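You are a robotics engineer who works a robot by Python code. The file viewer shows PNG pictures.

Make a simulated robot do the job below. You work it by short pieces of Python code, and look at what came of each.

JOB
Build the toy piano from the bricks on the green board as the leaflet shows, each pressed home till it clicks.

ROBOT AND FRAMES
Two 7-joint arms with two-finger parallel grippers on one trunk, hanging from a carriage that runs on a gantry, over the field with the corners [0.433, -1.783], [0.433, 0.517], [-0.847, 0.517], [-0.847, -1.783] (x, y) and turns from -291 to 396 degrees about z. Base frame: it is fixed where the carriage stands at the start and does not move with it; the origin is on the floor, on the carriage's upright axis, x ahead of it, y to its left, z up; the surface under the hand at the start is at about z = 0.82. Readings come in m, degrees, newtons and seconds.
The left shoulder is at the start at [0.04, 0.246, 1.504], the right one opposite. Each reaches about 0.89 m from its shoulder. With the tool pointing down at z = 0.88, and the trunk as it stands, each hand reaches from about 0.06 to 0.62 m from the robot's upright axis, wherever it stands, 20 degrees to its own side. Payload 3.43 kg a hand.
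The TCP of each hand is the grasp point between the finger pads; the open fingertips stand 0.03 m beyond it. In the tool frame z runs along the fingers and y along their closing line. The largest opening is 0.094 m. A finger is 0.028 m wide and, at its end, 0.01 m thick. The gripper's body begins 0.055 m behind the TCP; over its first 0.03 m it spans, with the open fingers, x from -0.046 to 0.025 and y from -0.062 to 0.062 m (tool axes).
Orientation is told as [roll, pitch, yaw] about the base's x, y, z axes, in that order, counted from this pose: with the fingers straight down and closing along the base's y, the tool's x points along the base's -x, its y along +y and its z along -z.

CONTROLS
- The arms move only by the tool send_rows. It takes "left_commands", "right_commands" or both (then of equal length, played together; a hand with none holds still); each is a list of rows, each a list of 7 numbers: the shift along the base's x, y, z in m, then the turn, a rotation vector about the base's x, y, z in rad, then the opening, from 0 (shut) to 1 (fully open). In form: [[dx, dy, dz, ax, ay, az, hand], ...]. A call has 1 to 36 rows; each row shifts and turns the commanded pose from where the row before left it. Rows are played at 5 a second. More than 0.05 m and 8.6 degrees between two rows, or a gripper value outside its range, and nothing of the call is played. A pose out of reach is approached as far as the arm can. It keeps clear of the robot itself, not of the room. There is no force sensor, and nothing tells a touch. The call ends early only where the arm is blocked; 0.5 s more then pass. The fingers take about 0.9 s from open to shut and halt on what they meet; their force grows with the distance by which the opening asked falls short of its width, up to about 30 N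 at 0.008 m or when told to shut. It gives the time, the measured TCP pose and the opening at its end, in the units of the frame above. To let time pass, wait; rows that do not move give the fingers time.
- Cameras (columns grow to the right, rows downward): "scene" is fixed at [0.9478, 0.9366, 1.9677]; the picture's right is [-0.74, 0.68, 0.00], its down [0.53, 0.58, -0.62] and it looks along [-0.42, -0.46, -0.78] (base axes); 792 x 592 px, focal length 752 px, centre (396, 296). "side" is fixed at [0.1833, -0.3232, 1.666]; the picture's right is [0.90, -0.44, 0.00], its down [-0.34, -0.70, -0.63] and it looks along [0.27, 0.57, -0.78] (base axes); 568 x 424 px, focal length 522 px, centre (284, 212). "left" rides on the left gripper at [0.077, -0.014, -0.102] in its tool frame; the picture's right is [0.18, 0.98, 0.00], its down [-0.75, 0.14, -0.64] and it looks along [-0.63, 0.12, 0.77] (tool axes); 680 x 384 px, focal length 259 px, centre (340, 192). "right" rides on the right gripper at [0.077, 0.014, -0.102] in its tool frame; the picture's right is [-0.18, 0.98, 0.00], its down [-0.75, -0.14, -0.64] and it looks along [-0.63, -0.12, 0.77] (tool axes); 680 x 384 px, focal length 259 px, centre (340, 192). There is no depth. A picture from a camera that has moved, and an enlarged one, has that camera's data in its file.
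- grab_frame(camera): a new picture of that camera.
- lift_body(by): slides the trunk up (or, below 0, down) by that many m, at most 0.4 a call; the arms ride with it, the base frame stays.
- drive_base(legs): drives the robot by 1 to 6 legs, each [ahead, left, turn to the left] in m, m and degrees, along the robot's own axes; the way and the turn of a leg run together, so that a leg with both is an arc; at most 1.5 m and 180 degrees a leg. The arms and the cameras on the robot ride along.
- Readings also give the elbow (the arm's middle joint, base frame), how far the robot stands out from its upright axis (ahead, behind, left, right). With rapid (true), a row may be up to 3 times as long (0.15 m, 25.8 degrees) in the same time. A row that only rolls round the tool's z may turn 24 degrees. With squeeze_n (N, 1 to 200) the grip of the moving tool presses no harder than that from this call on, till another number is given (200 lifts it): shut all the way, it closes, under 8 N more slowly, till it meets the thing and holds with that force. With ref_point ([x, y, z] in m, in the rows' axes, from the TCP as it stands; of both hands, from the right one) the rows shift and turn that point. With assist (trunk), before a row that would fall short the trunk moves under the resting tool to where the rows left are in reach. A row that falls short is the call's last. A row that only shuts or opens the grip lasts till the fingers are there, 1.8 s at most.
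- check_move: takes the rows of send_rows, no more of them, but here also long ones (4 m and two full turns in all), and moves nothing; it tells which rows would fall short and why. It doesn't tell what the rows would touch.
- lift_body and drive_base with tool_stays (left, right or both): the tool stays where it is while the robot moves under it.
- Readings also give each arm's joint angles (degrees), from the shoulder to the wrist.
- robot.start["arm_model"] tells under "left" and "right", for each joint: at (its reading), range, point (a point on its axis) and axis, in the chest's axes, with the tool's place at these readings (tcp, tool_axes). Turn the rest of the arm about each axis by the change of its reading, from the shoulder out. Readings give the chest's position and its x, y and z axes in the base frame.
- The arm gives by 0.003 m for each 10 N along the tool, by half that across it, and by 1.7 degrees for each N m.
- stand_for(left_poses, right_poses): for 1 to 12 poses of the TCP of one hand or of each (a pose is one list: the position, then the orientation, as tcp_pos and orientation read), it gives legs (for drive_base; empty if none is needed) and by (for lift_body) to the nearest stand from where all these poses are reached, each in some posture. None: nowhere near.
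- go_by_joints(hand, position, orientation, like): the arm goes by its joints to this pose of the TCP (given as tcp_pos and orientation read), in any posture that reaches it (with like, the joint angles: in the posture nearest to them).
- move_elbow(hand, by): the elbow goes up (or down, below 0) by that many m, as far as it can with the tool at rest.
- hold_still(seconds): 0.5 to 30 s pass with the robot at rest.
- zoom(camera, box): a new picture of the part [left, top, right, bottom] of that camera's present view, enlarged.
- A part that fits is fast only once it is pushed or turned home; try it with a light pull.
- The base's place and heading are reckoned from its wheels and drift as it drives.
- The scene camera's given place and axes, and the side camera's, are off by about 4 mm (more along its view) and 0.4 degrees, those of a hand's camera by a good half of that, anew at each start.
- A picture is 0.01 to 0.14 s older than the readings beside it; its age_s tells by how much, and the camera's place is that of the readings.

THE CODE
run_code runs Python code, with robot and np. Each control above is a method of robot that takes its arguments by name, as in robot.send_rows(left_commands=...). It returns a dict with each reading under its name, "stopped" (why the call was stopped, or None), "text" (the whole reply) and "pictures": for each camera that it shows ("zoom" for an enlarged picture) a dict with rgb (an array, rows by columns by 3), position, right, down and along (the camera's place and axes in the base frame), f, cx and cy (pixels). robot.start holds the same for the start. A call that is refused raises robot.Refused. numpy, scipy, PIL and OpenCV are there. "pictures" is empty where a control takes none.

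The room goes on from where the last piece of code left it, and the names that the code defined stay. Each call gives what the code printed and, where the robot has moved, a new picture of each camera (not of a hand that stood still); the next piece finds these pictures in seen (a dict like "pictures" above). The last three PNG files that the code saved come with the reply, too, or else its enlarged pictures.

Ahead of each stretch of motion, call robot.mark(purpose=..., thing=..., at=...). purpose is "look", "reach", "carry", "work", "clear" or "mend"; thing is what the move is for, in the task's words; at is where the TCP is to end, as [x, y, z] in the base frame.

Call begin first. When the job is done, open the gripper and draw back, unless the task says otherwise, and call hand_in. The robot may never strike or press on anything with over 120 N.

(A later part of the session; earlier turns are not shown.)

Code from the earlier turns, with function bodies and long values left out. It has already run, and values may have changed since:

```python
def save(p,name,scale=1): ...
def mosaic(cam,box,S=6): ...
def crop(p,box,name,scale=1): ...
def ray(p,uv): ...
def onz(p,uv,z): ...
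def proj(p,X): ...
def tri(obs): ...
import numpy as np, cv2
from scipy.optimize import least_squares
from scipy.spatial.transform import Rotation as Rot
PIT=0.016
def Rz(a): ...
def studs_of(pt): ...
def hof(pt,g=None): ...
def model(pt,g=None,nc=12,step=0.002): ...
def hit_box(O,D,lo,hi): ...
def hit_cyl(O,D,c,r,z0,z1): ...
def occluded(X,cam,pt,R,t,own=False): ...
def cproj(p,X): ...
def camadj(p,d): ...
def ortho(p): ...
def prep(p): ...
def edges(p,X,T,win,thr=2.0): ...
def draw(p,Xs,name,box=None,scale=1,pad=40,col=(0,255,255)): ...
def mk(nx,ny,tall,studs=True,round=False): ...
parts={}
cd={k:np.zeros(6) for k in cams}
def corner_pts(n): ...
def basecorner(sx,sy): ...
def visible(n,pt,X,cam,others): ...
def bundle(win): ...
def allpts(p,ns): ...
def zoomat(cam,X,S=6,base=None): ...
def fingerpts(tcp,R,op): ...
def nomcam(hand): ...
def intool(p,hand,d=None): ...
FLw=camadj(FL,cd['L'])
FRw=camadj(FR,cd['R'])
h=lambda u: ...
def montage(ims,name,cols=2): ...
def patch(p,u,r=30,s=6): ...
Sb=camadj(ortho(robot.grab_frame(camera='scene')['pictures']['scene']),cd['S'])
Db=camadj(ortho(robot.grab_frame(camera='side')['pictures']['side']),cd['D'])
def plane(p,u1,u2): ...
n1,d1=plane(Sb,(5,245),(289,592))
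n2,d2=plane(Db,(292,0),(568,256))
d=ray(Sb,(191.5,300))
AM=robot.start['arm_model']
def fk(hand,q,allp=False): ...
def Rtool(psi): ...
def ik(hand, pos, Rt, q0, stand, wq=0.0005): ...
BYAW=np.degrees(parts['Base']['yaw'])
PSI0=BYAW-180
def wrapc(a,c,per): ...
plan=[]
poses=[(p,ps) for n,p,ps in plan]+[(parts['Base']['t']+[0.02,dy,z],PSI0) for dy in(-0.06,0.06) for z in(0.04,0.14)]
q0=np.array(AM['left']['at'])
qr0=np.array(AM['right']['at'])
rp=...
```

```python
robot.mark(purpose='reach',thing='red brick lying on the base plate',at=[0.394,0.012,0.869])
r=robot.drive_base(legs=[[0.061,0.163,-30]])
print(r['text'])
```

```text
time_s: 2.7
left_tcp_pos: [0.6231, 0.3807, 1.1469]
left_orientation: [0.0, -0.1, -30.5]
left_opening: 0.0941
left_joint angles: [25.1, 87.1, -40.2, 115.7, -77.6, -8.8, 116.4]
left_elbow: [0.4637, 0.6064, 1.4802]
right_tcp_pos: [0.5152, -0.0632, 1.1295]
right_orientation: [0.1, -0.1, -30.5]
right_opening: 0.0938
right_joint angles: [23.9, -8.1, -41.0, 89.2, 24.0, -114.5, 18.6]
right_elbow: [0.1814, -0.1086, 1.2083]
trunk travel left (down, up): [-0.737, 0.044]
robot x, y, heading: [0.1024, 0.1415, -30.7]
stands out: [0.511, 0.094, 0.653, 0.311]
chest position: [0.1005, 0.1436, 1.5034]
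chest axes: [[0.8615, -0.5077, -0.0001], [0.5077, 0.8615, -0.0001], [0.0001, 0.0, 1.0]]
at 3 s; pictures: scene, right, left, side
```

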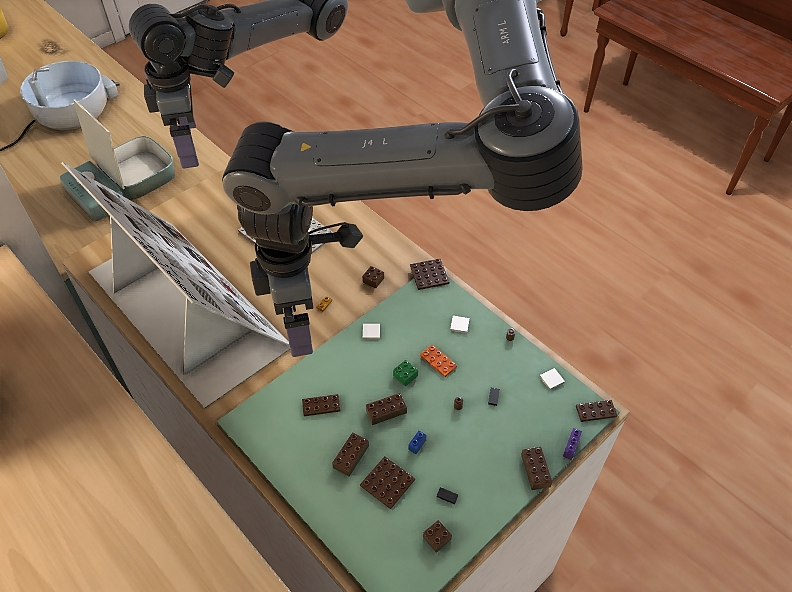

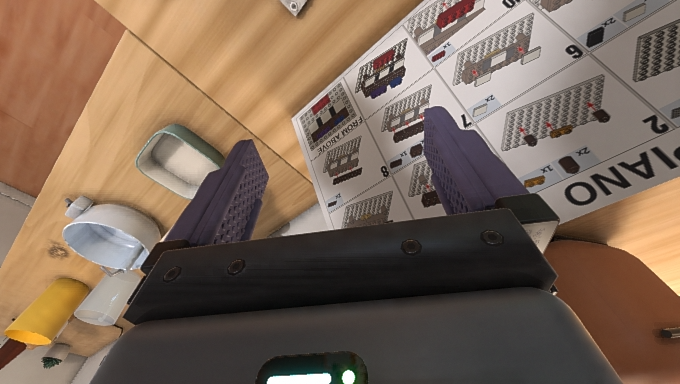

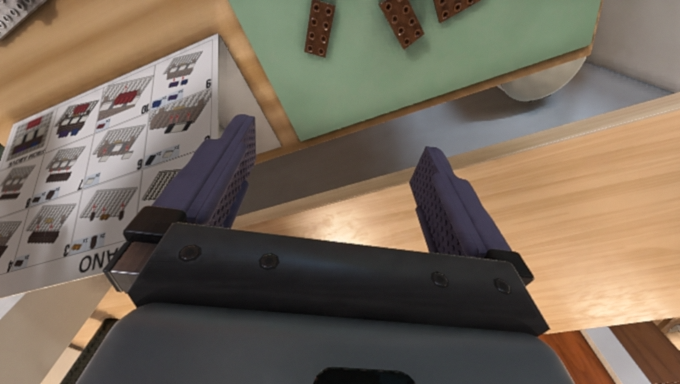

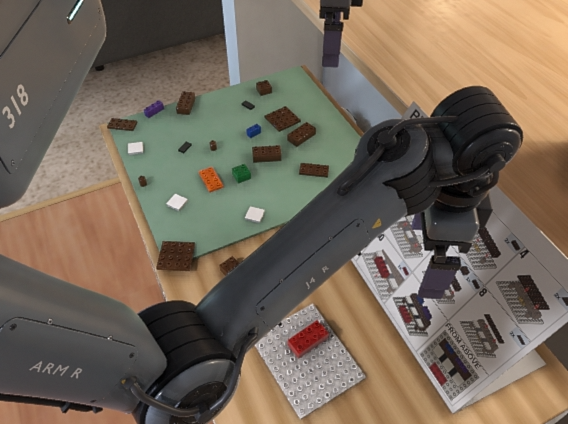

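```python
lib2=r'''
HB,HP=0.0192,0.0064
def mosaic(cam,box,S=4,base=None):
    base=base or robot.grab_frame(camera=cam)['pictures'][cam]
    H,W=base['rgb'].shape[:2];tw,th=W/S,H/S
    l,t,r,b=[int(v) for v in (max(0,box[0]),max(0,box[1]),min(W,box[2]),min(H,box[3]))]
    out=np.zeros((int((b-t)*S),int((r-l)*S),3),np.float32); wt=np.zeros(out.shape[:2],np.float32)
    def st(a,bb,w):
        if bb-a<=w: return [(a+bb-w)/2]
        return np.linspace(a,bb-w,int(np.ceil((bb-a-w)/(0.85*w)))+1)
    for y in st(t,b,th):
        for x in st(l,r,tw):
            x0=max(0,min(x,W-tw-0.01)); y0=max(0,min(y,H-th-0.01))
            z=robot.zoom(camera=cam,box=[float(x0),float(y0),float(x0+tw),float(y0+th)])['pictures']['zoom']
            s=z['f']/base['f'];a=S/s
            M=np.array([[a,0,(-z['cx']/s+base['cx']-l)*S+0.5*a-0.5],[0,a,(-z['cy']/s+base['cy']-t)*S+0.5*a-0.5]])
            w0=np.outer(np.clip(np.minimum(np.arange(H)+1,H-np.arange(H))/50,0,1),np.clip(np.minimum(np.arange(W)+1,W-np.arange(W))/80,0,1)).astype(np.float32)
            out+=cv2.warpAffine(z['rgb'].astype(np.float32)*w0[...,None],M,(out.shape[1],out.shape[0]),flags=cv2.INTER_LINEAR)
            wt+=cv2.warpAffine(w0,M,(out.shape[1],out.shape[0]),flags=cv2.INTER_LINEAR)
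    p=dict(base); p['rgb']=(out/np.maximum(wt,1e-9)[...,None]).clip(0,255).astype(np.uint8); p['f']=base['f']*S; p['cx']=(base['cx']-l)*S; p['cy']=(base['cy']-t)*S
    return ortho(p)
def corners(pt):
    hx,hy=pt['nx']*PIT/2,pt['ny']*PIT/2
    return np.array([[x,y,z] for x in(-hx,hx) for y in(-hy,hy) for z in(0,hof(pt)+0.005)])@pt['R'].T+pt['t']
def moved(pt,R,t): return dict(pt,R=R@pt['R'],t=R@pt['t']+t)
def handpic(hand,Xtool,S=4,pad=14):
    b=robot.grab_frame(camera=hand)['pictures'][hand]
    q=dict(b);q.update(MOUNT[hand]);u=cproj(q,Xtool[(Xtool-q['position'])@q['along']>0.03])
    p=mosaic(hand,[u[:,0].min()-pad,u[:,1].min()-pad,u[:,0].max()+pad,min(262,u[:,1].max()+pad)],S,b)
    p.update(MOUNT[hand]);return p
def fixpic(cam,Xw,S=6,pad=10):
    b=robot.grab_frame(camera=cam)['pictures'][cam];d=cd['S' if cam=='scene' else 'D']
    u=cproj(camadj(ortho(dict(b)),d),Xw)
    return camadj(mosaic(cam,[u[:,0].min()-pad,u[:,1].min()-pad,u[:,0].max()+pad,u[:,1].max()+pad],S,b),d)
def hand_occ(X,cam,op,Rt=np.eye(3),tt=np.zeros(3)):
    O=(X-tt)@Rt;D=(cam-X)@Rt;m=hit_box(O,D,np.array([-0.05,-0.08,-0.095]),np.array([0.027,0.08,-0.053]))
    for s in(-1,1):
        for (w,y0,y1,z0,z1) in((0.0146,0.0003,0.0115,-0.06,0.0304),(0.017,-0.0015,0.018,-0.06,0.014)):
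            ys=sorted([s*(op/2+y0),s*(op/2+y1)]);m|=hit_box(O,D,np.array([-w,ys[0],z0]),np.array([w,ys[1],z1]))
    return m
def gather(p,group,occ,op,tool=None):
    Xs=[];Ts=[];Ks=[];Ns=[];cam=p['position'];H,W=p['rgb'].shape[:2]
    for i,pt in enumerate(group):
        P,T,K=model(pt,step=0.0015);X=P@pt['R'].T+pt['t'];u=cproj(p,X)
        v=(u[:,0]>4)&(u[:,0]<W-5)&(u[:,1]>4)&(u[:,1]<H-5)&((X-cam)@p['along']>0.03)
        if pt.get('nobottom'): v&=K!=1
        X,T,K=X[v],T[v],K[v]
        if not len(X):continue
        v=~occluded(X,cam,pt,pt['R'],pt['t'],own=True)
        for q in list(group)+list(occ):
            if q is not pt and np.linalg.norm(q['t']-pt['t'])<0.16 and q['t'][2]*q['R'][2,2]+hof(q)+0.004>pt['t'][2]*q['R'][2,2]: v&=~occluded(X,cam,q,q['R'],q['t'])
        if op is not None: v&=~(hand_occ(X,cam,op) if tool is None else hand_occ(X,cam,op,*tool))
        if 'mask' in p: u=cproj(p,X).astype(int);v&=p['mask'][u[:,1],u[:,0]]==0
        Xs.append(X[v]);Ts.append(T[v]@pt['R'].T);Ks.append(K[v]);Ns.append(np.full(v.sum(),i))
    if not Xs: return np.zeros((0,3)),np.zeros((0,3)),np.zeros(0),np.zeros(0)
    return np.vstack(Xs),np.vstack(Ts),np.concatenate(Ks),np.concatenate(Ns)
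def coarse(p,X,T,rng,rz=0.0):
    if len(X)>700: ix=np.random.RandomState(0).choice(len(X),700,replace=False);X=X[ix];T=T[ix]
    sm=cv2.GaussianBlur(prep(p),(0,0),1.3);gx=cv2.Sobel(sm,cv2.CV_32F,1,0)/8;gy=cv2.Sobel(sm,cv2.CV_32F,0,1)/8
    a=(gx*gx).sum(2);b=(gx*gy).sum(2);c=(gy*gy).sum(2);H,W=a.shape
    u=cproj(p,X);t=cproj(p,X+T*1e-4)-u;t/=np.linalg.norm(t,axis=1)[:,None]+1e-12;n=np.c_[-t[:,1],t[:,0]]
    g=np.arange(-rng,rng+1e-6,0.0004);gz=np.arange(-rz,rz+1e-6,0.0007) if rz else [0]
    best=(-1e9,None)
    for z in gz:
        for x in g:
            d=np.c_[np.full(len(g),x),g,np.full(len(g),z)]
            q=np.rint(cproj(p,X[None]+d[:,None])).astype(int);i=np.clip(q[...,1],0,H-1);j=np.clip(q[...,0],0,W-1)
            A,B,C=a[i,j],b[i,j],c[i,j];gn=A*n[:,0]**2+2*B*n[:,0]*n[:,1]+C*n[:,1]**2;gt=A+C-gn
            s=(np.tanh(np.sqrt(np.maximum(gn,0))/5)-0.7*np.tanh(np.sqrt(np.maximum(gt,0))/5)).mean(1);k=s.argmax()
            if s[k]>best[0]:best=(s[k],d[k])
    return best[1]
def fit(pics,group,occ=(),op=None,sig=(0.003,0.003,0.003,1,1,2),rng=0.003,rz=0.0,wins=(7,5,3.5,2.5,2.5),tool=None,c0=None,prior0=None):
    """moves the group rigidly about c0 so that its edges match; sig in m and degrees"""
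    if isinstance(pics,dict):pics=[pics]
    c0=np.mean([q['t'] for q in group],0) if c0 is None else c0
    sg=np.r_[sig[:3],np.radians(sig[3:])];x=np.zeros(6)
    def tf(x):
        R=Rot.from_rotvec(x[3:]).as_matrix();return R,c0+x[:3]-R@c0
    if rng:
        X,T,K,N=gather(pics[0],group,occ,op,tool);x[:3]=coarse(pics[0],X,T,rng,rz)
    for it,win in enumerate(wins):
        R,t=tf(x);obs=[]
        if it in(0,2):
            vis=[]
            for p in pics:
                X,T,K,N=gather(p,[moved(q,R,t) for q in group],occ,op,tool);vis.append(((X-t)@R,T@R,K,N))
        for p,(X,T,K,N) in zip(pics,vis):
            if not len(X):continue
            uv,nn,ok,g=edges(p,X@R.T+t,T@R.T,win,thr=1.5);obs.append((p,X[ok],uv[ok],nn[ok],K[ok],len(X)))
        def raw(x):
            R,t=tf(x);return np.concatenate([((cproj(p,X@R.T+t)-uv)*nn).sum(1) for p,X,uv,nn,K,_ in obs])
        def res(x):
            r=raw(x);c=max(0.8,win/4);return np.r_[np.sign(r)*c*np.sqrt(np.log1p((r/c)**2))/2.5,x/sg]
        s=least_squares(res,x,x_scale=[1e-3]*3+[1e-2]*3,max_nfev=15);x=s.x
    R,t=tf(x);r=raw(x);cov=np.linalg.inv(s.jac.T@s.jac)
    return dict(R=R,t=t,x=x,med=float(np.median(np.abs(r))),n=int((np.abs(r)<1.2).sum()),N=sum(o[5] for o in obs),X=[v[0]@R.T+t for v in vis],sd=np.sqrt(np.diag(cov)),r=r,obs=obs)
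def fs(f): return 'd mm %s deg %s | sd %s | med %.2f in %d/%d'%((f['x'][:3]*1000).round(2),np.degrees(f['x'][3:]).round(2),np.r_[f['sd'][:3]*1000,np.degrees(f['sd'][3:])].round(2),f['med'],f['n'],f['N'])
def Rtool(psi): return Rz(np.radians(psi))@np.diag([-1.,1,-1])
def rpy(Rt): return Rot.from_matrix(Rt@np.diag([-1.,1,-1])).as_euler('xyz',degrees=True)
def yawof(R): return np.degrees(np.arctan2(R[1,0],R[0,0]))
# ---- motion
def ease(u): return 0.5*u+0.5*(0.5-0.5*np.cos(np.pi*u))
def rows_for(hand,steps):
    """steps: list of (pos,psi,opening_m) absolute commanded"""
    c=CMD[hand];p,ps=c['p'].copy(),c['psi'];rows=[]
    for q,a,o in steps:
        rows.append([*map(float,np.array(q)-p),0.,0.,float(np.radians(a-ps)),float(np.clip(o/0.094,0,1))]);p=np.array(q,float);ps=a
    return rows
def commit(hand,steps,r):
    c=CMD[hand];c['p']=np.array(steps[-1][0],float);c['psi']=steps[-1][1];c['op']=steps[-1][2]
def play(quiet=False,sq=None,**hs):
    global LAST
    n=max(len(s) for s in hs.values());hs={h:list(s)+[s[-1]]*(n-len(s)) for h,s in hs.items()}
    for i in range(0,n,36):
        kw={h+'_commands':rows_for(h,s[i:i+36]) for h,s in hs.items()}
        if sq: kw['squeeze_n']=sq
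        r=robot.send_rows(**kw);LAST=r
        for h,s in hs.items():commit(h,s[i:i+36],r)
        if r['stopped']:
            print('STOPPED',r['text']);raise RuntimeError('stopped')
    for h in hs:
        c=CMD[h];e=(np.array(r[h+'_tcp_pos'])-c['p'])*1000
        if not quiet: print('%s t=%.1f cmd %s psi %.1f | read-cmd %s ori %s op %.1f q %s chest %.3f'%(h,r['time_s'],c['p'].round(4),c['psi'],e.round(1),r[h+'_orientation'],r[h+'_opening']*1000,np.round(r[h+'_joint angles']).astype(int),r['chest position'][2]))
    return r
def check(**hs):
    n=max(len(s) for s in hs.values());hs={h:list(s)+[s[-1]]*(n-len(s)) for h,s in hs.items()}
    return robot.check_move(**{h+'_commands':rows_for(h,s[:36]) for h,s in hs.items()})
def line(p0,p1,psi0,psi1,op,n):
    return [(np.array(p0)+(np.array(p1)-np.array(p0))*ease((i+1)/n),psi0+(psi1-psi0)*ease((i+1)/n),op) for i in range(n)]
def arc(p0,p1,psi0,psi1,op0,op1,zc,v=0.042,w=8.0,up0=True,down1=True):
    """flowing path: rises from p0 to height zc, crosses, sinks to p1"""
    p0=np.array(p0,float);p1=np.array(p1,float)
    u=np.linspace(0,1,400);a=np.r_[p0[:2],max(zc,p0[2])];b=np.r_[p1[:2],max(zc,p1[2])]
    d=b-a;L=np.linalg.norm(d[:2]);k=min(0.05,L/3)/max(L,1e-6)
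    def bez(A,B,C): return (1-u)[:,None]**2*A+2*(u*(1-u))[:,None]*B+u[:,None]**2*C
    lin=lambda A,B:A+(B-A)*u[:,None]
    m0=p0+(a-p0)*0.45;m1=p1+(b-p1)*0.45
    P=np.vstack([lin(p0,m0),bez(m0,a,a+d*k),lin(a+d*k,b-d*k),bez(b-d*k,b,m1),lin(m1,p1)])
    fr=np.clip(((P[:,:2]-a[:2])@d[:2])/max(L*L,1e-12),0,1) if L>1e-4 else np.linspace(0,1,len(P))
    psi=psi0+(psi1-psi0)*fr
    ds=np.r_[0,np.maximum(np.linalg.norm(np.diff(P,axis=0),axis=1)/v,np.abs(np.diff(psi))/w)];s=np.cumsum(ds)
    n=int(np.ceil(s[-1]))+2
    while True:
        sp=np.minimum(1,np.minimum((np.arange(n)+1)/2.6,(n-np.arange(n))/3.2))
        if sp.sum()>=s[-1]:break
        n+=1
    ss=np.cumsum(sp)/sp.sum()*s[-1];s=s+np.arange(len(s))*1e-12
    out=[]
    for x in ss:
        f=np.interp(x,s,fr);out.append((np.array([np.interp(x,s,P[:,j]) for j in range(3)]),float(np.interp(x,s,psi)),op0+(op1-op0)*min(1,max(0,(f-0.02)/0.5))))
    out[-1]=(p1,psi1,op1)
    return out
def toolguess(hand):
    c=CMD[hand];return Rtool(c['psi']+OFF[hand]['psi']),c['p']+OFF[hand]['p']
def totool(group,Rt,tt): return [moved(q,Rt.T,-Rt.T@tt) for q in group]
def opening(hand): return LAST[hand+'_opening']
def locate(hand,group,occ=(),held=None,pic=None,rng=0.003,rz=0.0,S=4,guess=None,sig=(0.004,0.004,0.004,0.5,0.5,1.5),extra=()):
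    """the tool's pose in the group's frame"""
    Rt,tt=guess or toolguess(hand);g=totool(group,Rt,tt);o=totool(occ,Rt,tt)+([held] if held else [])
    if pic is None: pic=handpic(hand,np.vstack([corners(q) for q in g+([held] if held else [])+totool(extra,Rt,tt)]),S)
    f=fit(pic,g,o,op=opening(hand),sig=sig,rng=rng,rz=rz,c0=np.array([0,0,0.03]))
    R2=Rt@f['R'].T;t2=tt-R2@f['t']
    return R2,t2,f,pic
'''
open('lib2.py','w').write(lib2);exec(lib2)
F0=np.diag([-1.,1,-1])
MOUNT={}
for hnd,pw,pos in(('left',FLw,(0.0783,-0.0152,-0.1008)),('right',FRw,(0.0747,0.0141,-0.1018))):
    MOUNT[hnd]=dict(position=np.array(pos),right=F0@pw['right'],down=F0@pw['down'],along=F0@pw['along'])
LAST=r
CMD={hh:dict(p=np.array(r[hh+'_tcp_pos']),psi=-30.5,op=0.094) for hh in('left','right')}
OFF={hh:dict(p=np.array([0,0.0005,0.002]),psi=0.) for hh in('left','right')}
# where is the left hand now, by the parts it sees?
R2,t2,f,pic=locate('left',[parts[n] for n in('P24a','B24b','P44b')],rng=0.008,rz=0.002)
print(fs(f),t2-CMD['left']['p'],rpy(R2));draw(pic,f['X'][0],'a.png')
red=parts['Red']
st=arc(CMD['right']['p'],red['t']+[0,0,0.075],-30.5,np.degrees(red['yaw'])-90,0.094,0.088,1.0)
print(len(st),check(right=st)['text'])
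```

```text
d mm [-1.16  0.59  0.7 ] deg [ 0.11  0.17 -0.05] | sd [1.25 0.89 0.34 0.18 0.26 0.04] | med 0.25 in 809/845 [-0.0014  0.0006  0.0027] [  0.107   -0.1656 -30.5457]
10 every row is in reach
at 3 s; pictures: scene, side, a.png
```

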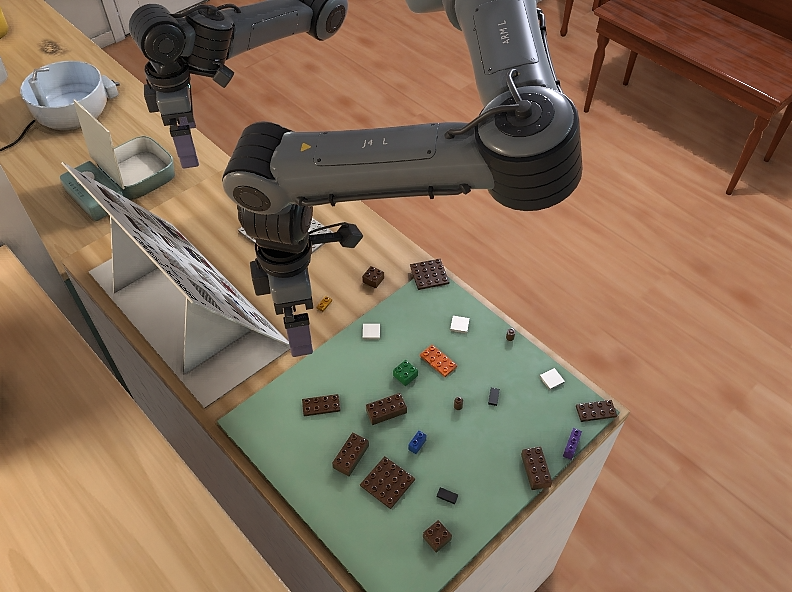

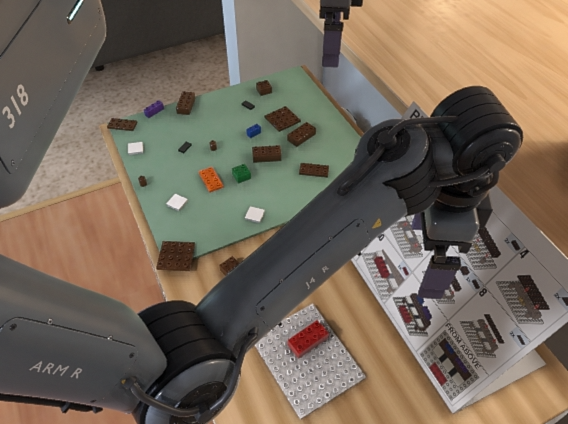

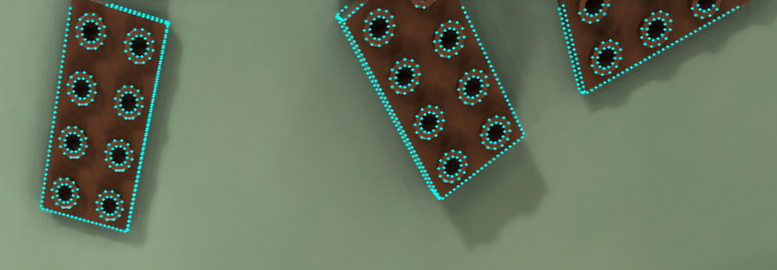

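```python
psr=np.degrees(red['yaw'])-90
st=arc(CMD['right']['p'],red['t']+[0,0,0.058],-30.5,psr,0.094,0.084,1.0)
robot.mark(purpose='reach',thing='red brick lying on the base plate',at=list(map(float,red['t']+[0,0,0.035])))
play(right=st)
R2,t2,f,pic=locate('right',[parts['Base'],red],rng=0.004,rz=0.002)
print(fs(f),(t2-CMD['right']['p'])*1000,rpy(R2));draw(pic,f['X'][0],'a.png')
```

```text
right t=5.4 cmd [0.3941 0.0122 0.8905] psi -80.0 | read-cmd [2.  1.4 1.3] ori [-0.1, 0.3, -80.0] op 83.8 q [ -1  -9 -44  75  39 -78  55] chest 1.503
d mm [-0.82 -2.35  1.21] deg [ 0.02 -0.17 -0.01] | sd [0.03 0.04 0.05 0.05 0.04 0.02] | med 0.34 in 1817/1959 [2.1768 1.6236 3.2121] [  0.015    0.1681 -79.9995]
at 5 s; pictures: scene, right, side, a.png
```

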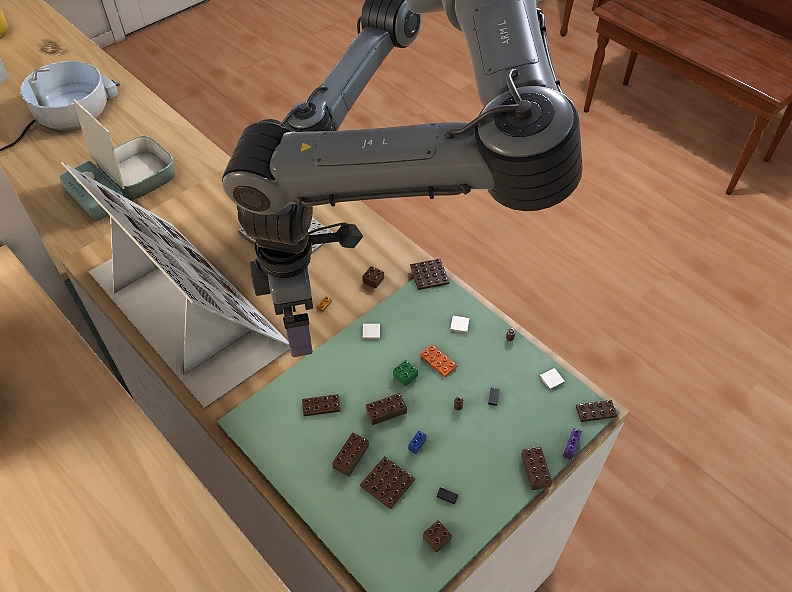

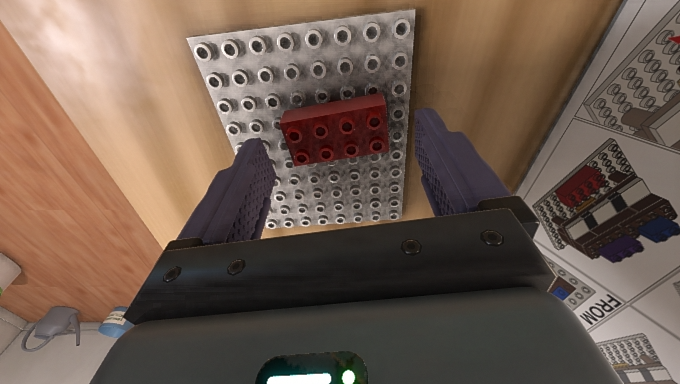

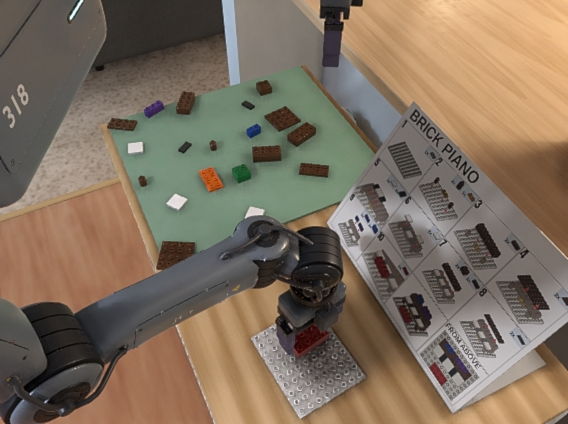

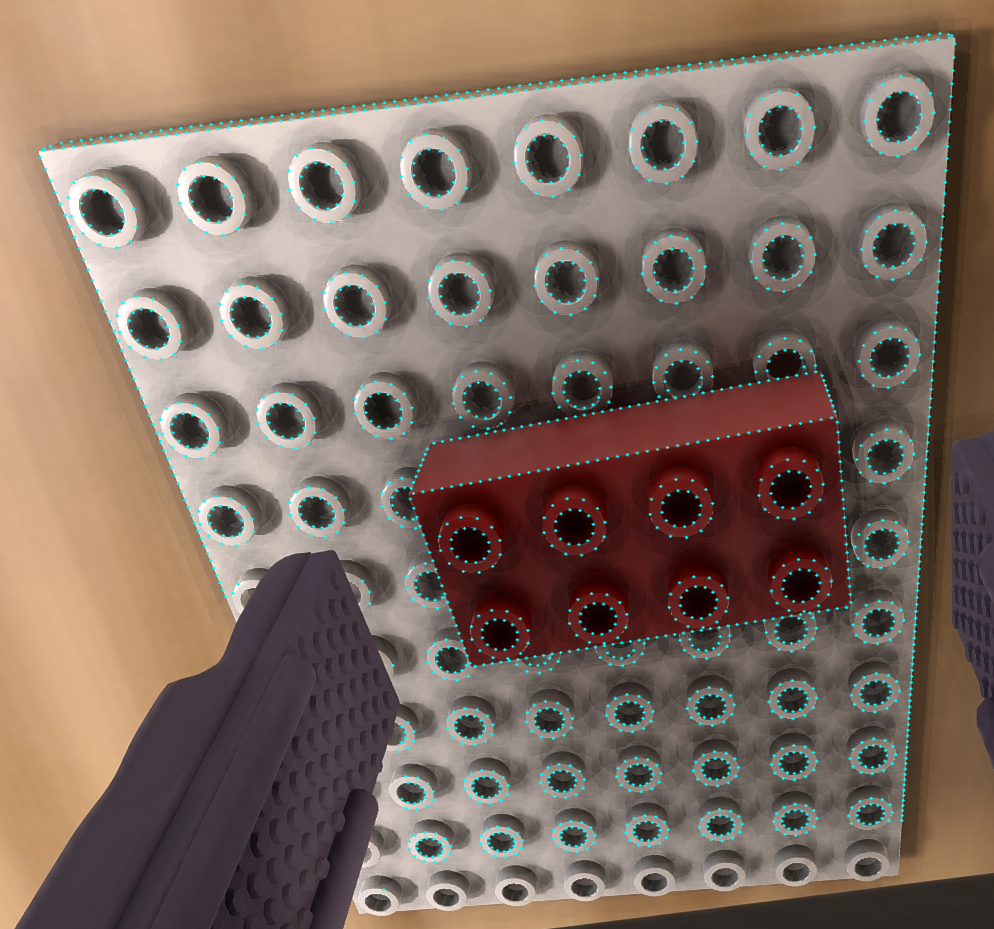

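```python
def setoff(hand,R2,t2):
    OFF[hand]['p']=t2-CMD[hand]['p'];OFF[hand]['psi']=wrapc(rpy(R2)[2]-CMD[hand]['psi'],0,360)
setoff('right',R2,t2)
c=CMD['right'];g=red['t']+[0,0,0.037]-OFF['right']['p']
st=line(c['p'],g,c['psi'],psr-OFF['right']['psi'],0.078,4)
st+=[(g,st[-1][1],0.052)]
play(right=st)
R2,t2,f,pic=locate('right',[parts['Base']],occ=[red],rng=0.002)
print(fs(f),(t2-CMD['right']['p'])*1000,rpy(R2))
fh=fit(pic,totool([red],R2,t2),op=opening('right'),rng=0.002);print(fs(fh))
HELD={'right':moved(totool([red],R2,t2)[0],fh['R'],fh['t'])};print(HELD['right']['t'])
draw(pic,np.vstack([f['X'][0],fh['X'][0]]),'a.png')
```

```text
right t=7.5 cmd [0.3919 0.0106 0.8663] psi -80.0 | read-cmd [ 2.1 -0.2  0.2] ori [0.0, 0.3, -80.0] op 62.7 q [ -2  -9 -42  72  31 -75  62] chest 1.504
d mm [ 0.67  0.07 -0.46] deg [ 0.04 -0.13 -0.01] | sd [0.02 0.03 0.06 0.08 0.06 0.02] | med 0.35 in 966/1082 [2.2156 0.8806 2.7464] [  0.038    0.1296 -80.0017]
d mm [ 0.07 -0.26  0.02] deg [-0.06  0.25 -0.05] | sd [0.11 0.11 0.16 0.31 0.18 0.19] | med 0.29 in 307/327
[ 0.0007 -0.0002  0.0366]
at 8 s; pictures: scene, right, side, a.png
```

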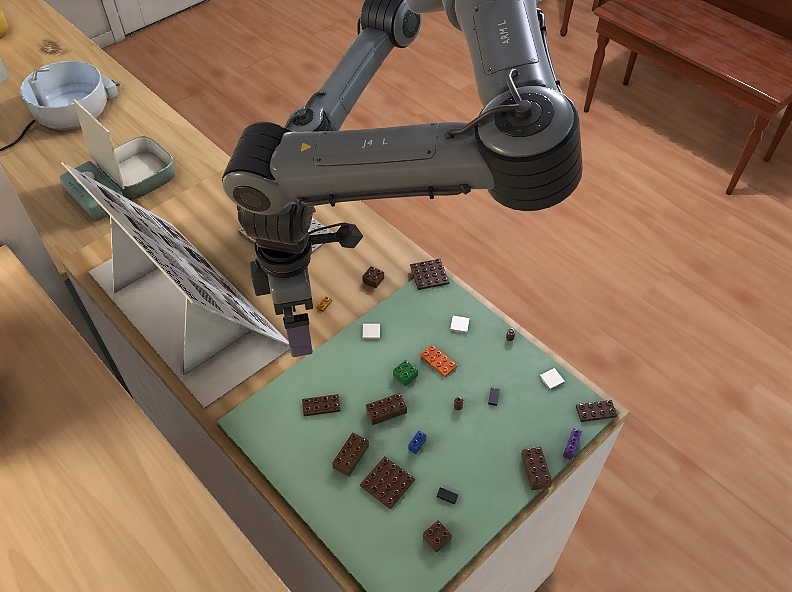

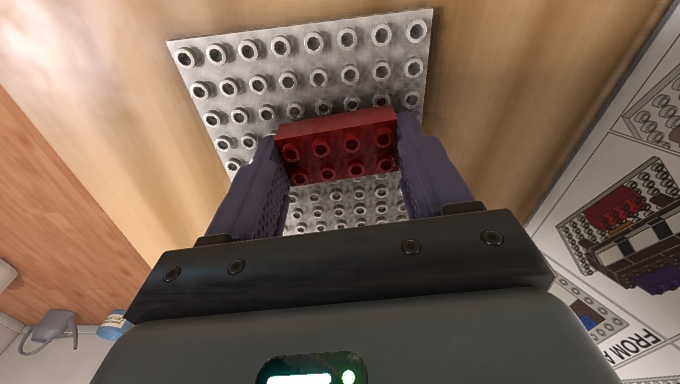

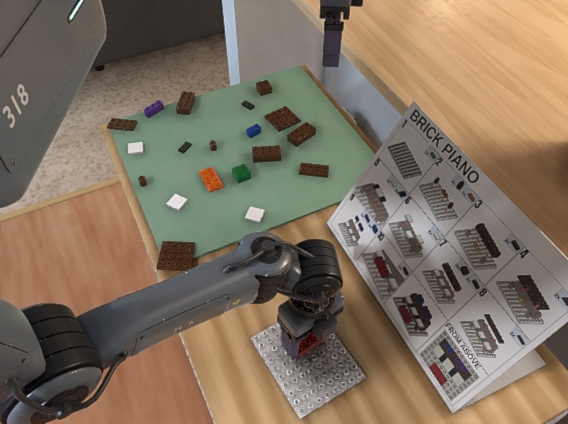

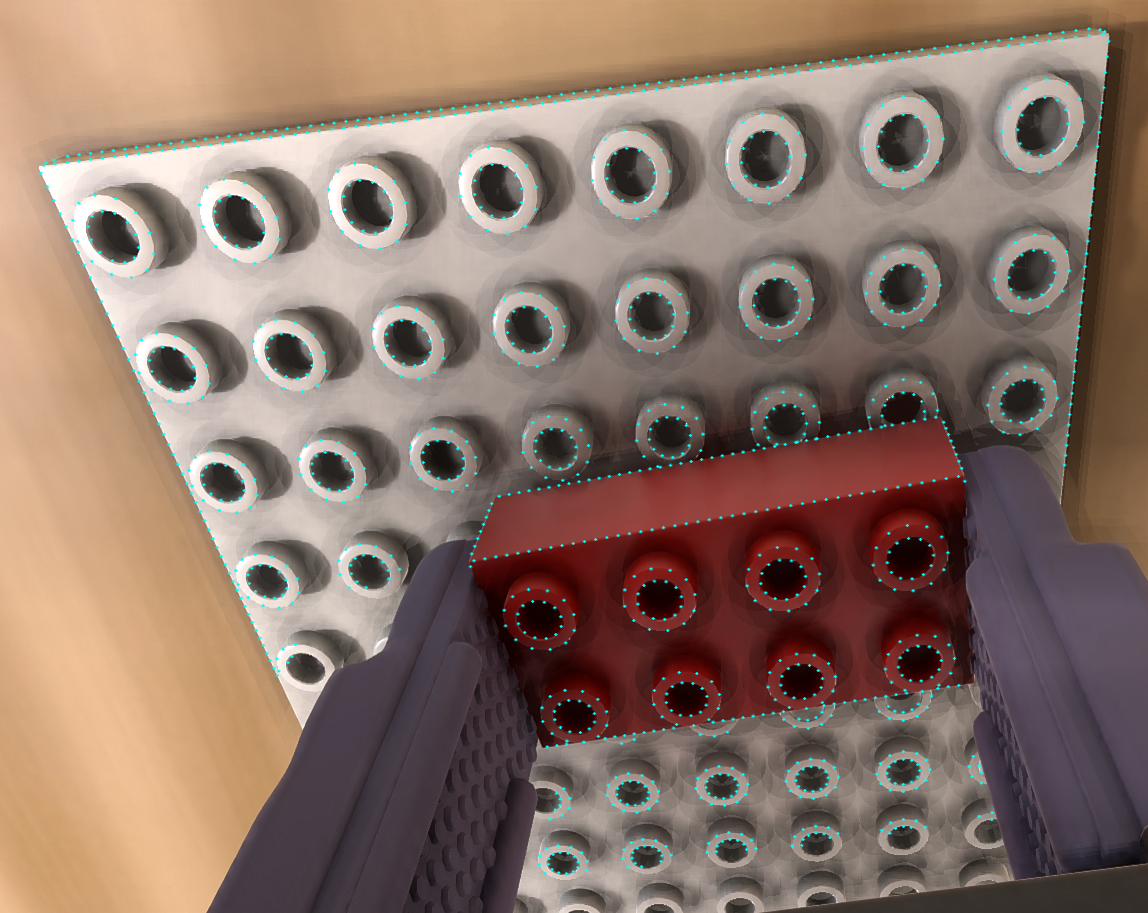

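```python
STAND=(0.1005,0.1425,-30.5,1.5035)
def armpts(hand,q):
    t,R,P,A=fk(hand,q,True);Rb=Rz(np.radians(STAND[2]));o=np.array([STAND[0],STAND[1],STAND[3]])
    return np.vstack([P[[1,3,4,5,6]],t])@Rb.T+o
def segd(a,b,c,d):
    s=np.linspace(0,1,60)[:,None];A=a+(b-a)*s;B=c+(d-c)*s
    return np.linalg.norm(A[:,None]-B[None],axis=2).min()
qn=np.array(LAST['right_joint angles'])
for p in [(0.27,-0.23,0.93),(0.25,-0.24,0.90),(0.25,-0.24,0.97),(0.33,-0.24,0.93),(0.2,-0.3,0.95),(0.3,-0.33,0.95)]:
    q,e,m=ik('right',p,Rtool(5.3),qn,STAND,wq=0.003);P=armpts('right',q)
    print(p,q.round(),round(e,4),[round(segd(P[i],P[i+1],Db['position'],np.array([0.38,-0.05,0.84])),3) for i in range(5)],P[1])
for u in [(235,162),(100,45),(150,85)]:print(onz(Sb,u,0.80))
```

```text
(0.27, -0.23, 0.93) [-15.   1.   3. 102. -27. -87. -11.] 0.0001 [np.float64(0.278), np.float64(0.135), np.float64(0.092), np.float64(0.092), np.float64(0.112)] [-0.0416 -0.0653  1.1681]
(0.25, -0.24, 0.9) [-14.   7.   4.  96. -47. -80.   9.] 0.0001 [np.float64(0.278), np.float64(0.174), np.float64(0.12), np.float64(0.12), np.float64(0.14)] [-0.0534 -0.1018  1.1694]
(0.25, -0.24, 0.97) [-19.  -1.   2. 112.  -1. -93. -37.] 0.0001 [np.float64(0.278), np.float64(0.124), np.float64(0.094), np.float64(0.094), np.float64(0.114)] [-0.0569 -0.0473  1.1727]
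(0.33, -0.24, 0.93) [ -5.   1.  -0.  93. -29. -88.  -7.] 0.0001 [np.float64(0.277), np.float64(0.105), np.float64(0.092), np.float64(0.096), np.float64(0.111)] [ 0.0083 -0.096   1.1633]
(0.2, -0.3, 0.95) [-17.  -6.  20. 108. -12. -90. -44.] 0.0001 [np.float64(0.278), np.float64(0.186), np.float64(0.173), np.float64(0.173), np.float64(0.194)] [-0.0382 -0.0304  1.172 ]
(0.3, -0.33, 0.95) [ -2.  -1.  15.  93. -26. -91. -25.] 0.0001 [np.float64(0.27), np.float64(0.155), np.float64(0.163), np.float64(0.173), np.float64(0.19)] [ 0.0269 -0.1024  1.1639]
[ 0.3186 -0.2882  0.8   ]
[ 0.3103 -0.9258  0.8   ]
[ 0.3062 -0.6781  0.8   ]
at 8 s; pictures: none, as the robot has not moved
```

```python
c=CMD['right'];park=np.array([0.25,-0.24,0.915])
st=arc(c['p'],park,c['psi'],5.3,0.052,0.052,0.925)
print(check(right=st)['text'])
robot.mark(purpose='carry',thing='red brick, off the plate until step 10',at=list(map(float,park)))
play(right=st)
# the model of the build, in the plate's frame
def tgt(n,col,row,z,along=True):
    pt={k:v for k,v in parts[n].items() if k in('nx','ny','tall','studs','round')}
    return dict(pt,name=n,t=np.array([(4.5-col)*PIT,(row-3.5)*PIT,z]),R=Rz(0 if along else np.pi/2))
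L1,L2,L3,L4,L5=0.0064,0.0256,0.032,0.0512,0.0576
TG={n:tgt(n,*a) for n,a in dict(C2=(8,4,L1),C1=(1,4,L1),Y=(4.5,3,L1),B24a=(6.5,1.5,L1),B24c=(2.5,1.5,L1),P44a=(6.5,2.5,L2),P44b=(2.5,2.5,L2),
  W1=(4.5,3.5,L3),K1=(3,3.5,L3,False),K2=(6,3.5,L3,False),W2=(7.5,3.5,L3),W3=(1.5,3.5,L3),B22a=(7.5,1.5,L3),B24b=(4.5,1.5,L3),B22b=(1.5,1.5,L3),
  P24a=(6.5,1.5,L4),P24b=(2.5,1.5,L4),Pu=(6,1,L5),Bl=(2.5,1,L5),Red=(4.5,6.5,L1),Base=(4.5,3.5,0)).items()}
BUILT=['Base'];LOOSE=[n for n in parts if n not in('Base','Red')]
def inworld(n): return moved(TG[n],parts['Base']['R'],parts['Base']['t'])
c=CMD['left'];OFF['left']['p']=np.array([-0.0005,0.0005,0.0025])
pt=parts['C2'];hov=pt['t']+[0,0,0.058]-OFF['left']['p']
st=arc(c['p'],hov,c['psi'],PSI0,0.094,0.036,0.98)
print(check(left=st)['text'])
robot.mark(purpose='reach',thing='round brown brick (leg), step 2',at=list(map(float,pt['t']+[0,0,0.037])))
play(left=st)
def near(n,d=0.13): return [parts[k] for k in LOOSE if np.linalg.norm(parts[k]['t']-parts[n]['t'])<d]
R2,t2,f,pic=locate('left',near('C2'),rng=0.004,rz=0.002)
print(fs(f),(t2-CMD['left']['p'])*1000,rpy(R2));draw(pic,f['X'][0],'a.png',box=[0,0,*pic['rgb'].shape[1::-1]])
```

```text
every row is in reach
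right t=10.8 cmd [ 0.25  -0.24   0.915] psi 5.3 | read-cmd [-0.2  4.3 -1.3] ori [0.1, 0.1, 5.3] op 62.7 q [-17   1   4 102 -20 -84 -20] chest 1.504
every row is in reach
left t=13.5 cmd [0.421  0.5242 0.8864] psi -84.7 | read-cmd [-0.2 -1.   1.3] ori [-0.2, 0.1, -84.8] op 36.1 q [ -4  82 -78 101  -9 -19  37] chest 1.504
d mm [-0.71 -0.2   1.02] deg [-0.21  0.08 -0.05] | sd [0.08 0.06 0.13 0.09 0.19 0.04] | med 0.41 in 312/373 [-0.2546  1.2813  3.514 ] [ -0.2056  -0.0785 -84.739 ]
at 13 s; pictures: scene, right, left, side, a.png
```

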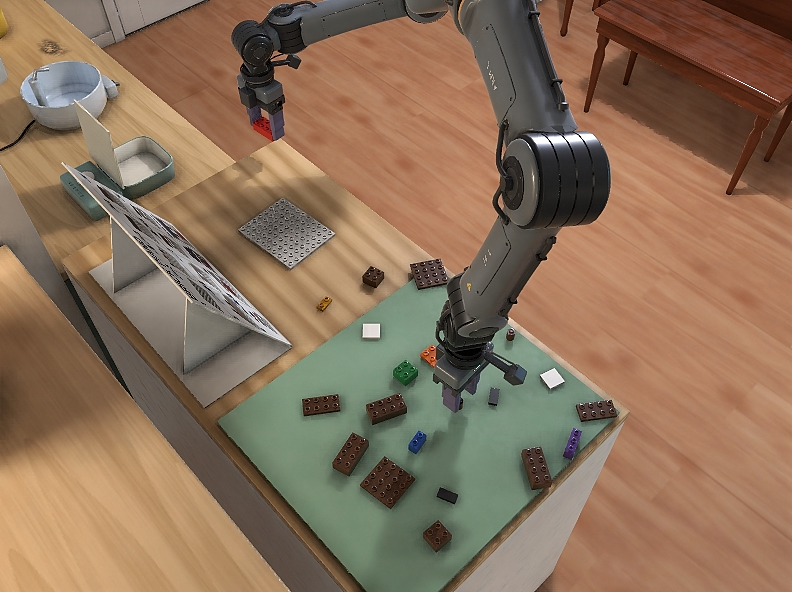

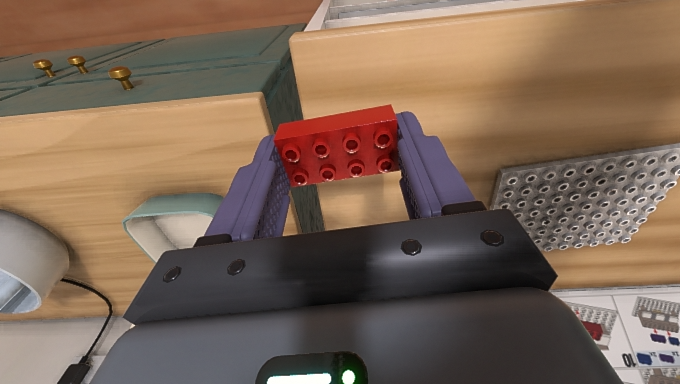

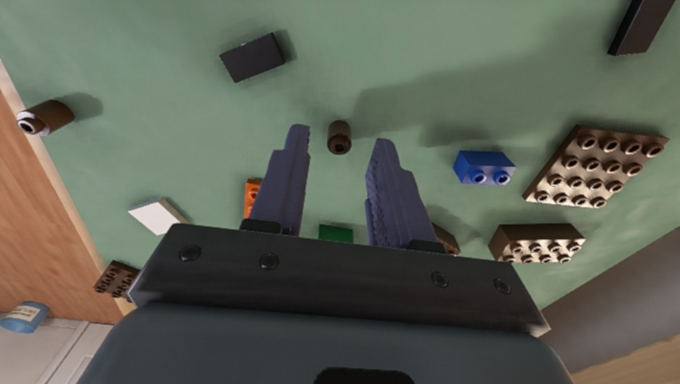

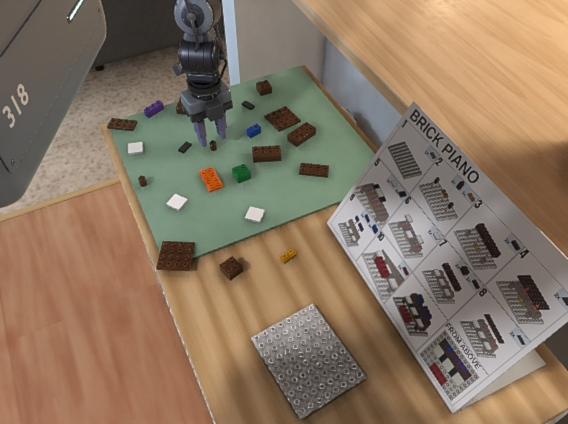

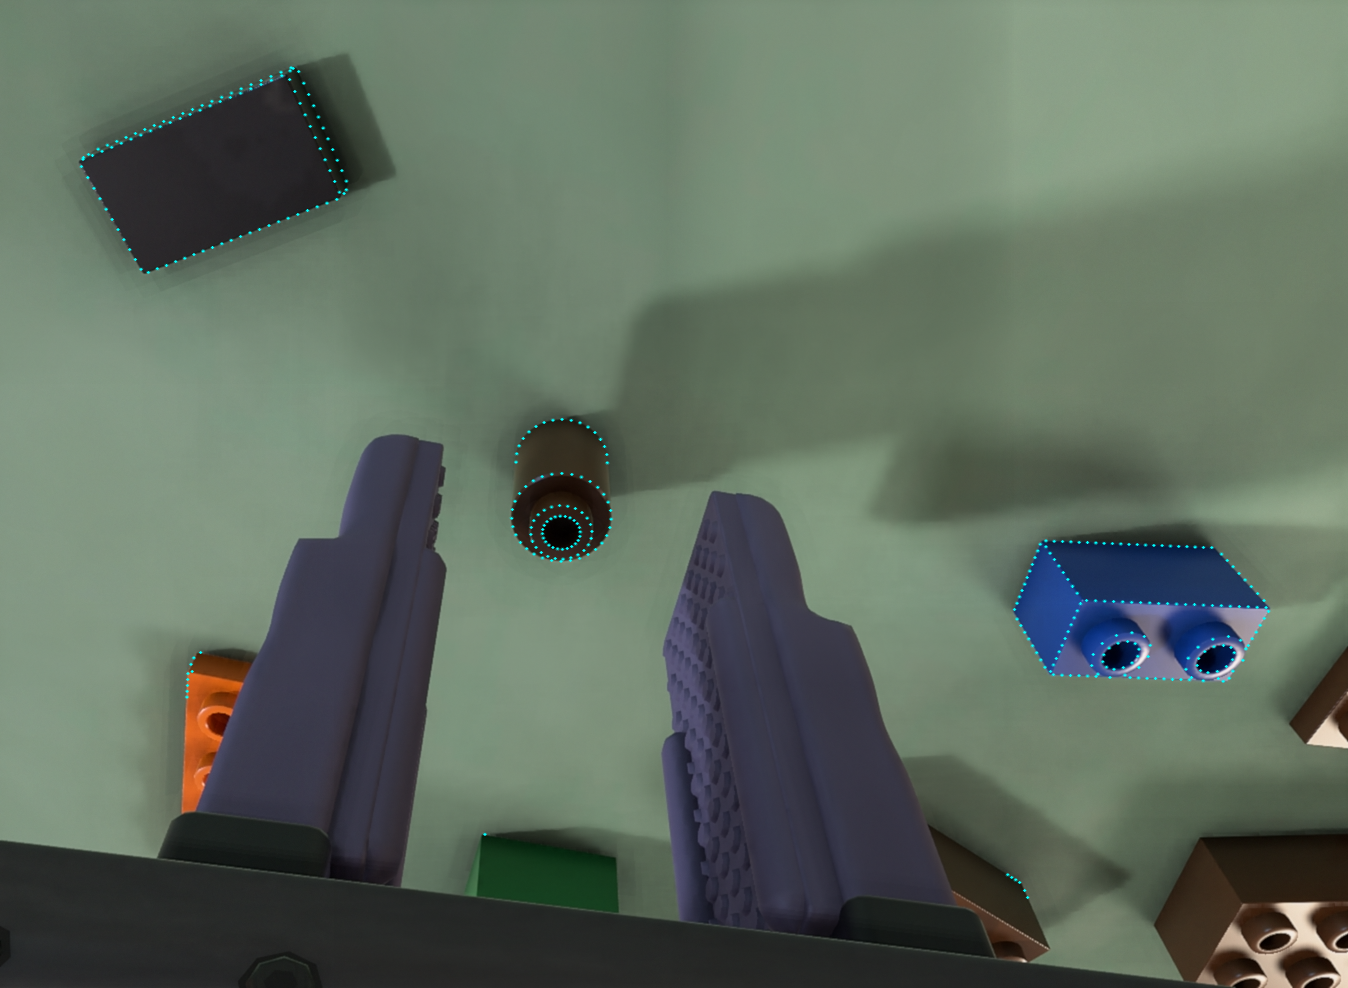

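```python
def grip(n,R2,t2,tip,psi,width,op=None,xoff=0.0,rows=4,close=True):
    """go down on part n; tip: fingertips above the part's bottom; xoff: shift of the hand along tool x"""
    setoff('left',R2,t2);c=CMD['left'];pt=parts[n]
    g=pt['t']+[0,0,0.030+tip]+Rtool(psi)@np.array([xoff,0,0])-OFF['left']['p']
    st=line(c['p'],g,c['psi'],psi-OFF['left']['psi'],op or c['op'],rows)
    if close: st+=[(g,st[-1][1],max(0,width-0.011))]
    play(left=st)
def inhand(n,name='a.png',ref=None):
    pt=parts[n]
    R2,t2,f,pic=locate('left',ref or [q for q in near(n) if q is not pt],occ=[pt],extra=[pt],rng=0.002)
    print('tool',fs(f),((t2-CMD['left']['p'])*1000).round(2),rpy(R2).round(2))
    g=totool([pt],R2,t2)
    fh=fit(pic,g,op=opening('left'),rng=0.002,sig=(0.002,0.002,0.0005,1,1,0.01 if pt['round'] else 2));print('part',fs(fh))
    HELD['left']=moved(g[0],fh['R'],fh['t']);print('in hand',(HELD['left']['t']*1000).round(2),Rot.from_matrix(F0@HELD['left']['R']).as_euler('xyz',degrees=True).round(2))
    setoff('left',R2,t2)
    if name: draw(pic,fh['X'][0],name,pad=150,scale=2)
    return pic
grip('C2',R2,t2,0.007,PSI0,0.0156,op=0.030)
pic=inhand('C2')
```

```text
left t=15.3 cmd [0.4208 0.5234 0.8644] psi -84.6 | read-cmd [0.2 1.4 2.1] ori [-0.2, 0.0, -84.8] op 14.5 q [ -4  78 -77  97  -9 -18  36] chest 1.504
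tool d mm [ 0.19 -0.29  0.14] deg [-0.16  0.08 -0.06] | sd [0.05 0.07 0.13 0.11 0.14 0.05] | med 0.43 in 268/326 [0.13 1.17 3.65] [ -0.16  -0.08 -84.75]
part d mm [ 0.02  0.09 -0.01] deg [ 0.  0. -0.] | sd [0.29 0.21 0.46 0.55 0.48 0.01] | med 0.30 in 56/63
in hand [ 0.22 -0.19 37.13] [ 0.09 -0.15 88.92]
at 15 s; pictures: scene, left, side, a.png
```

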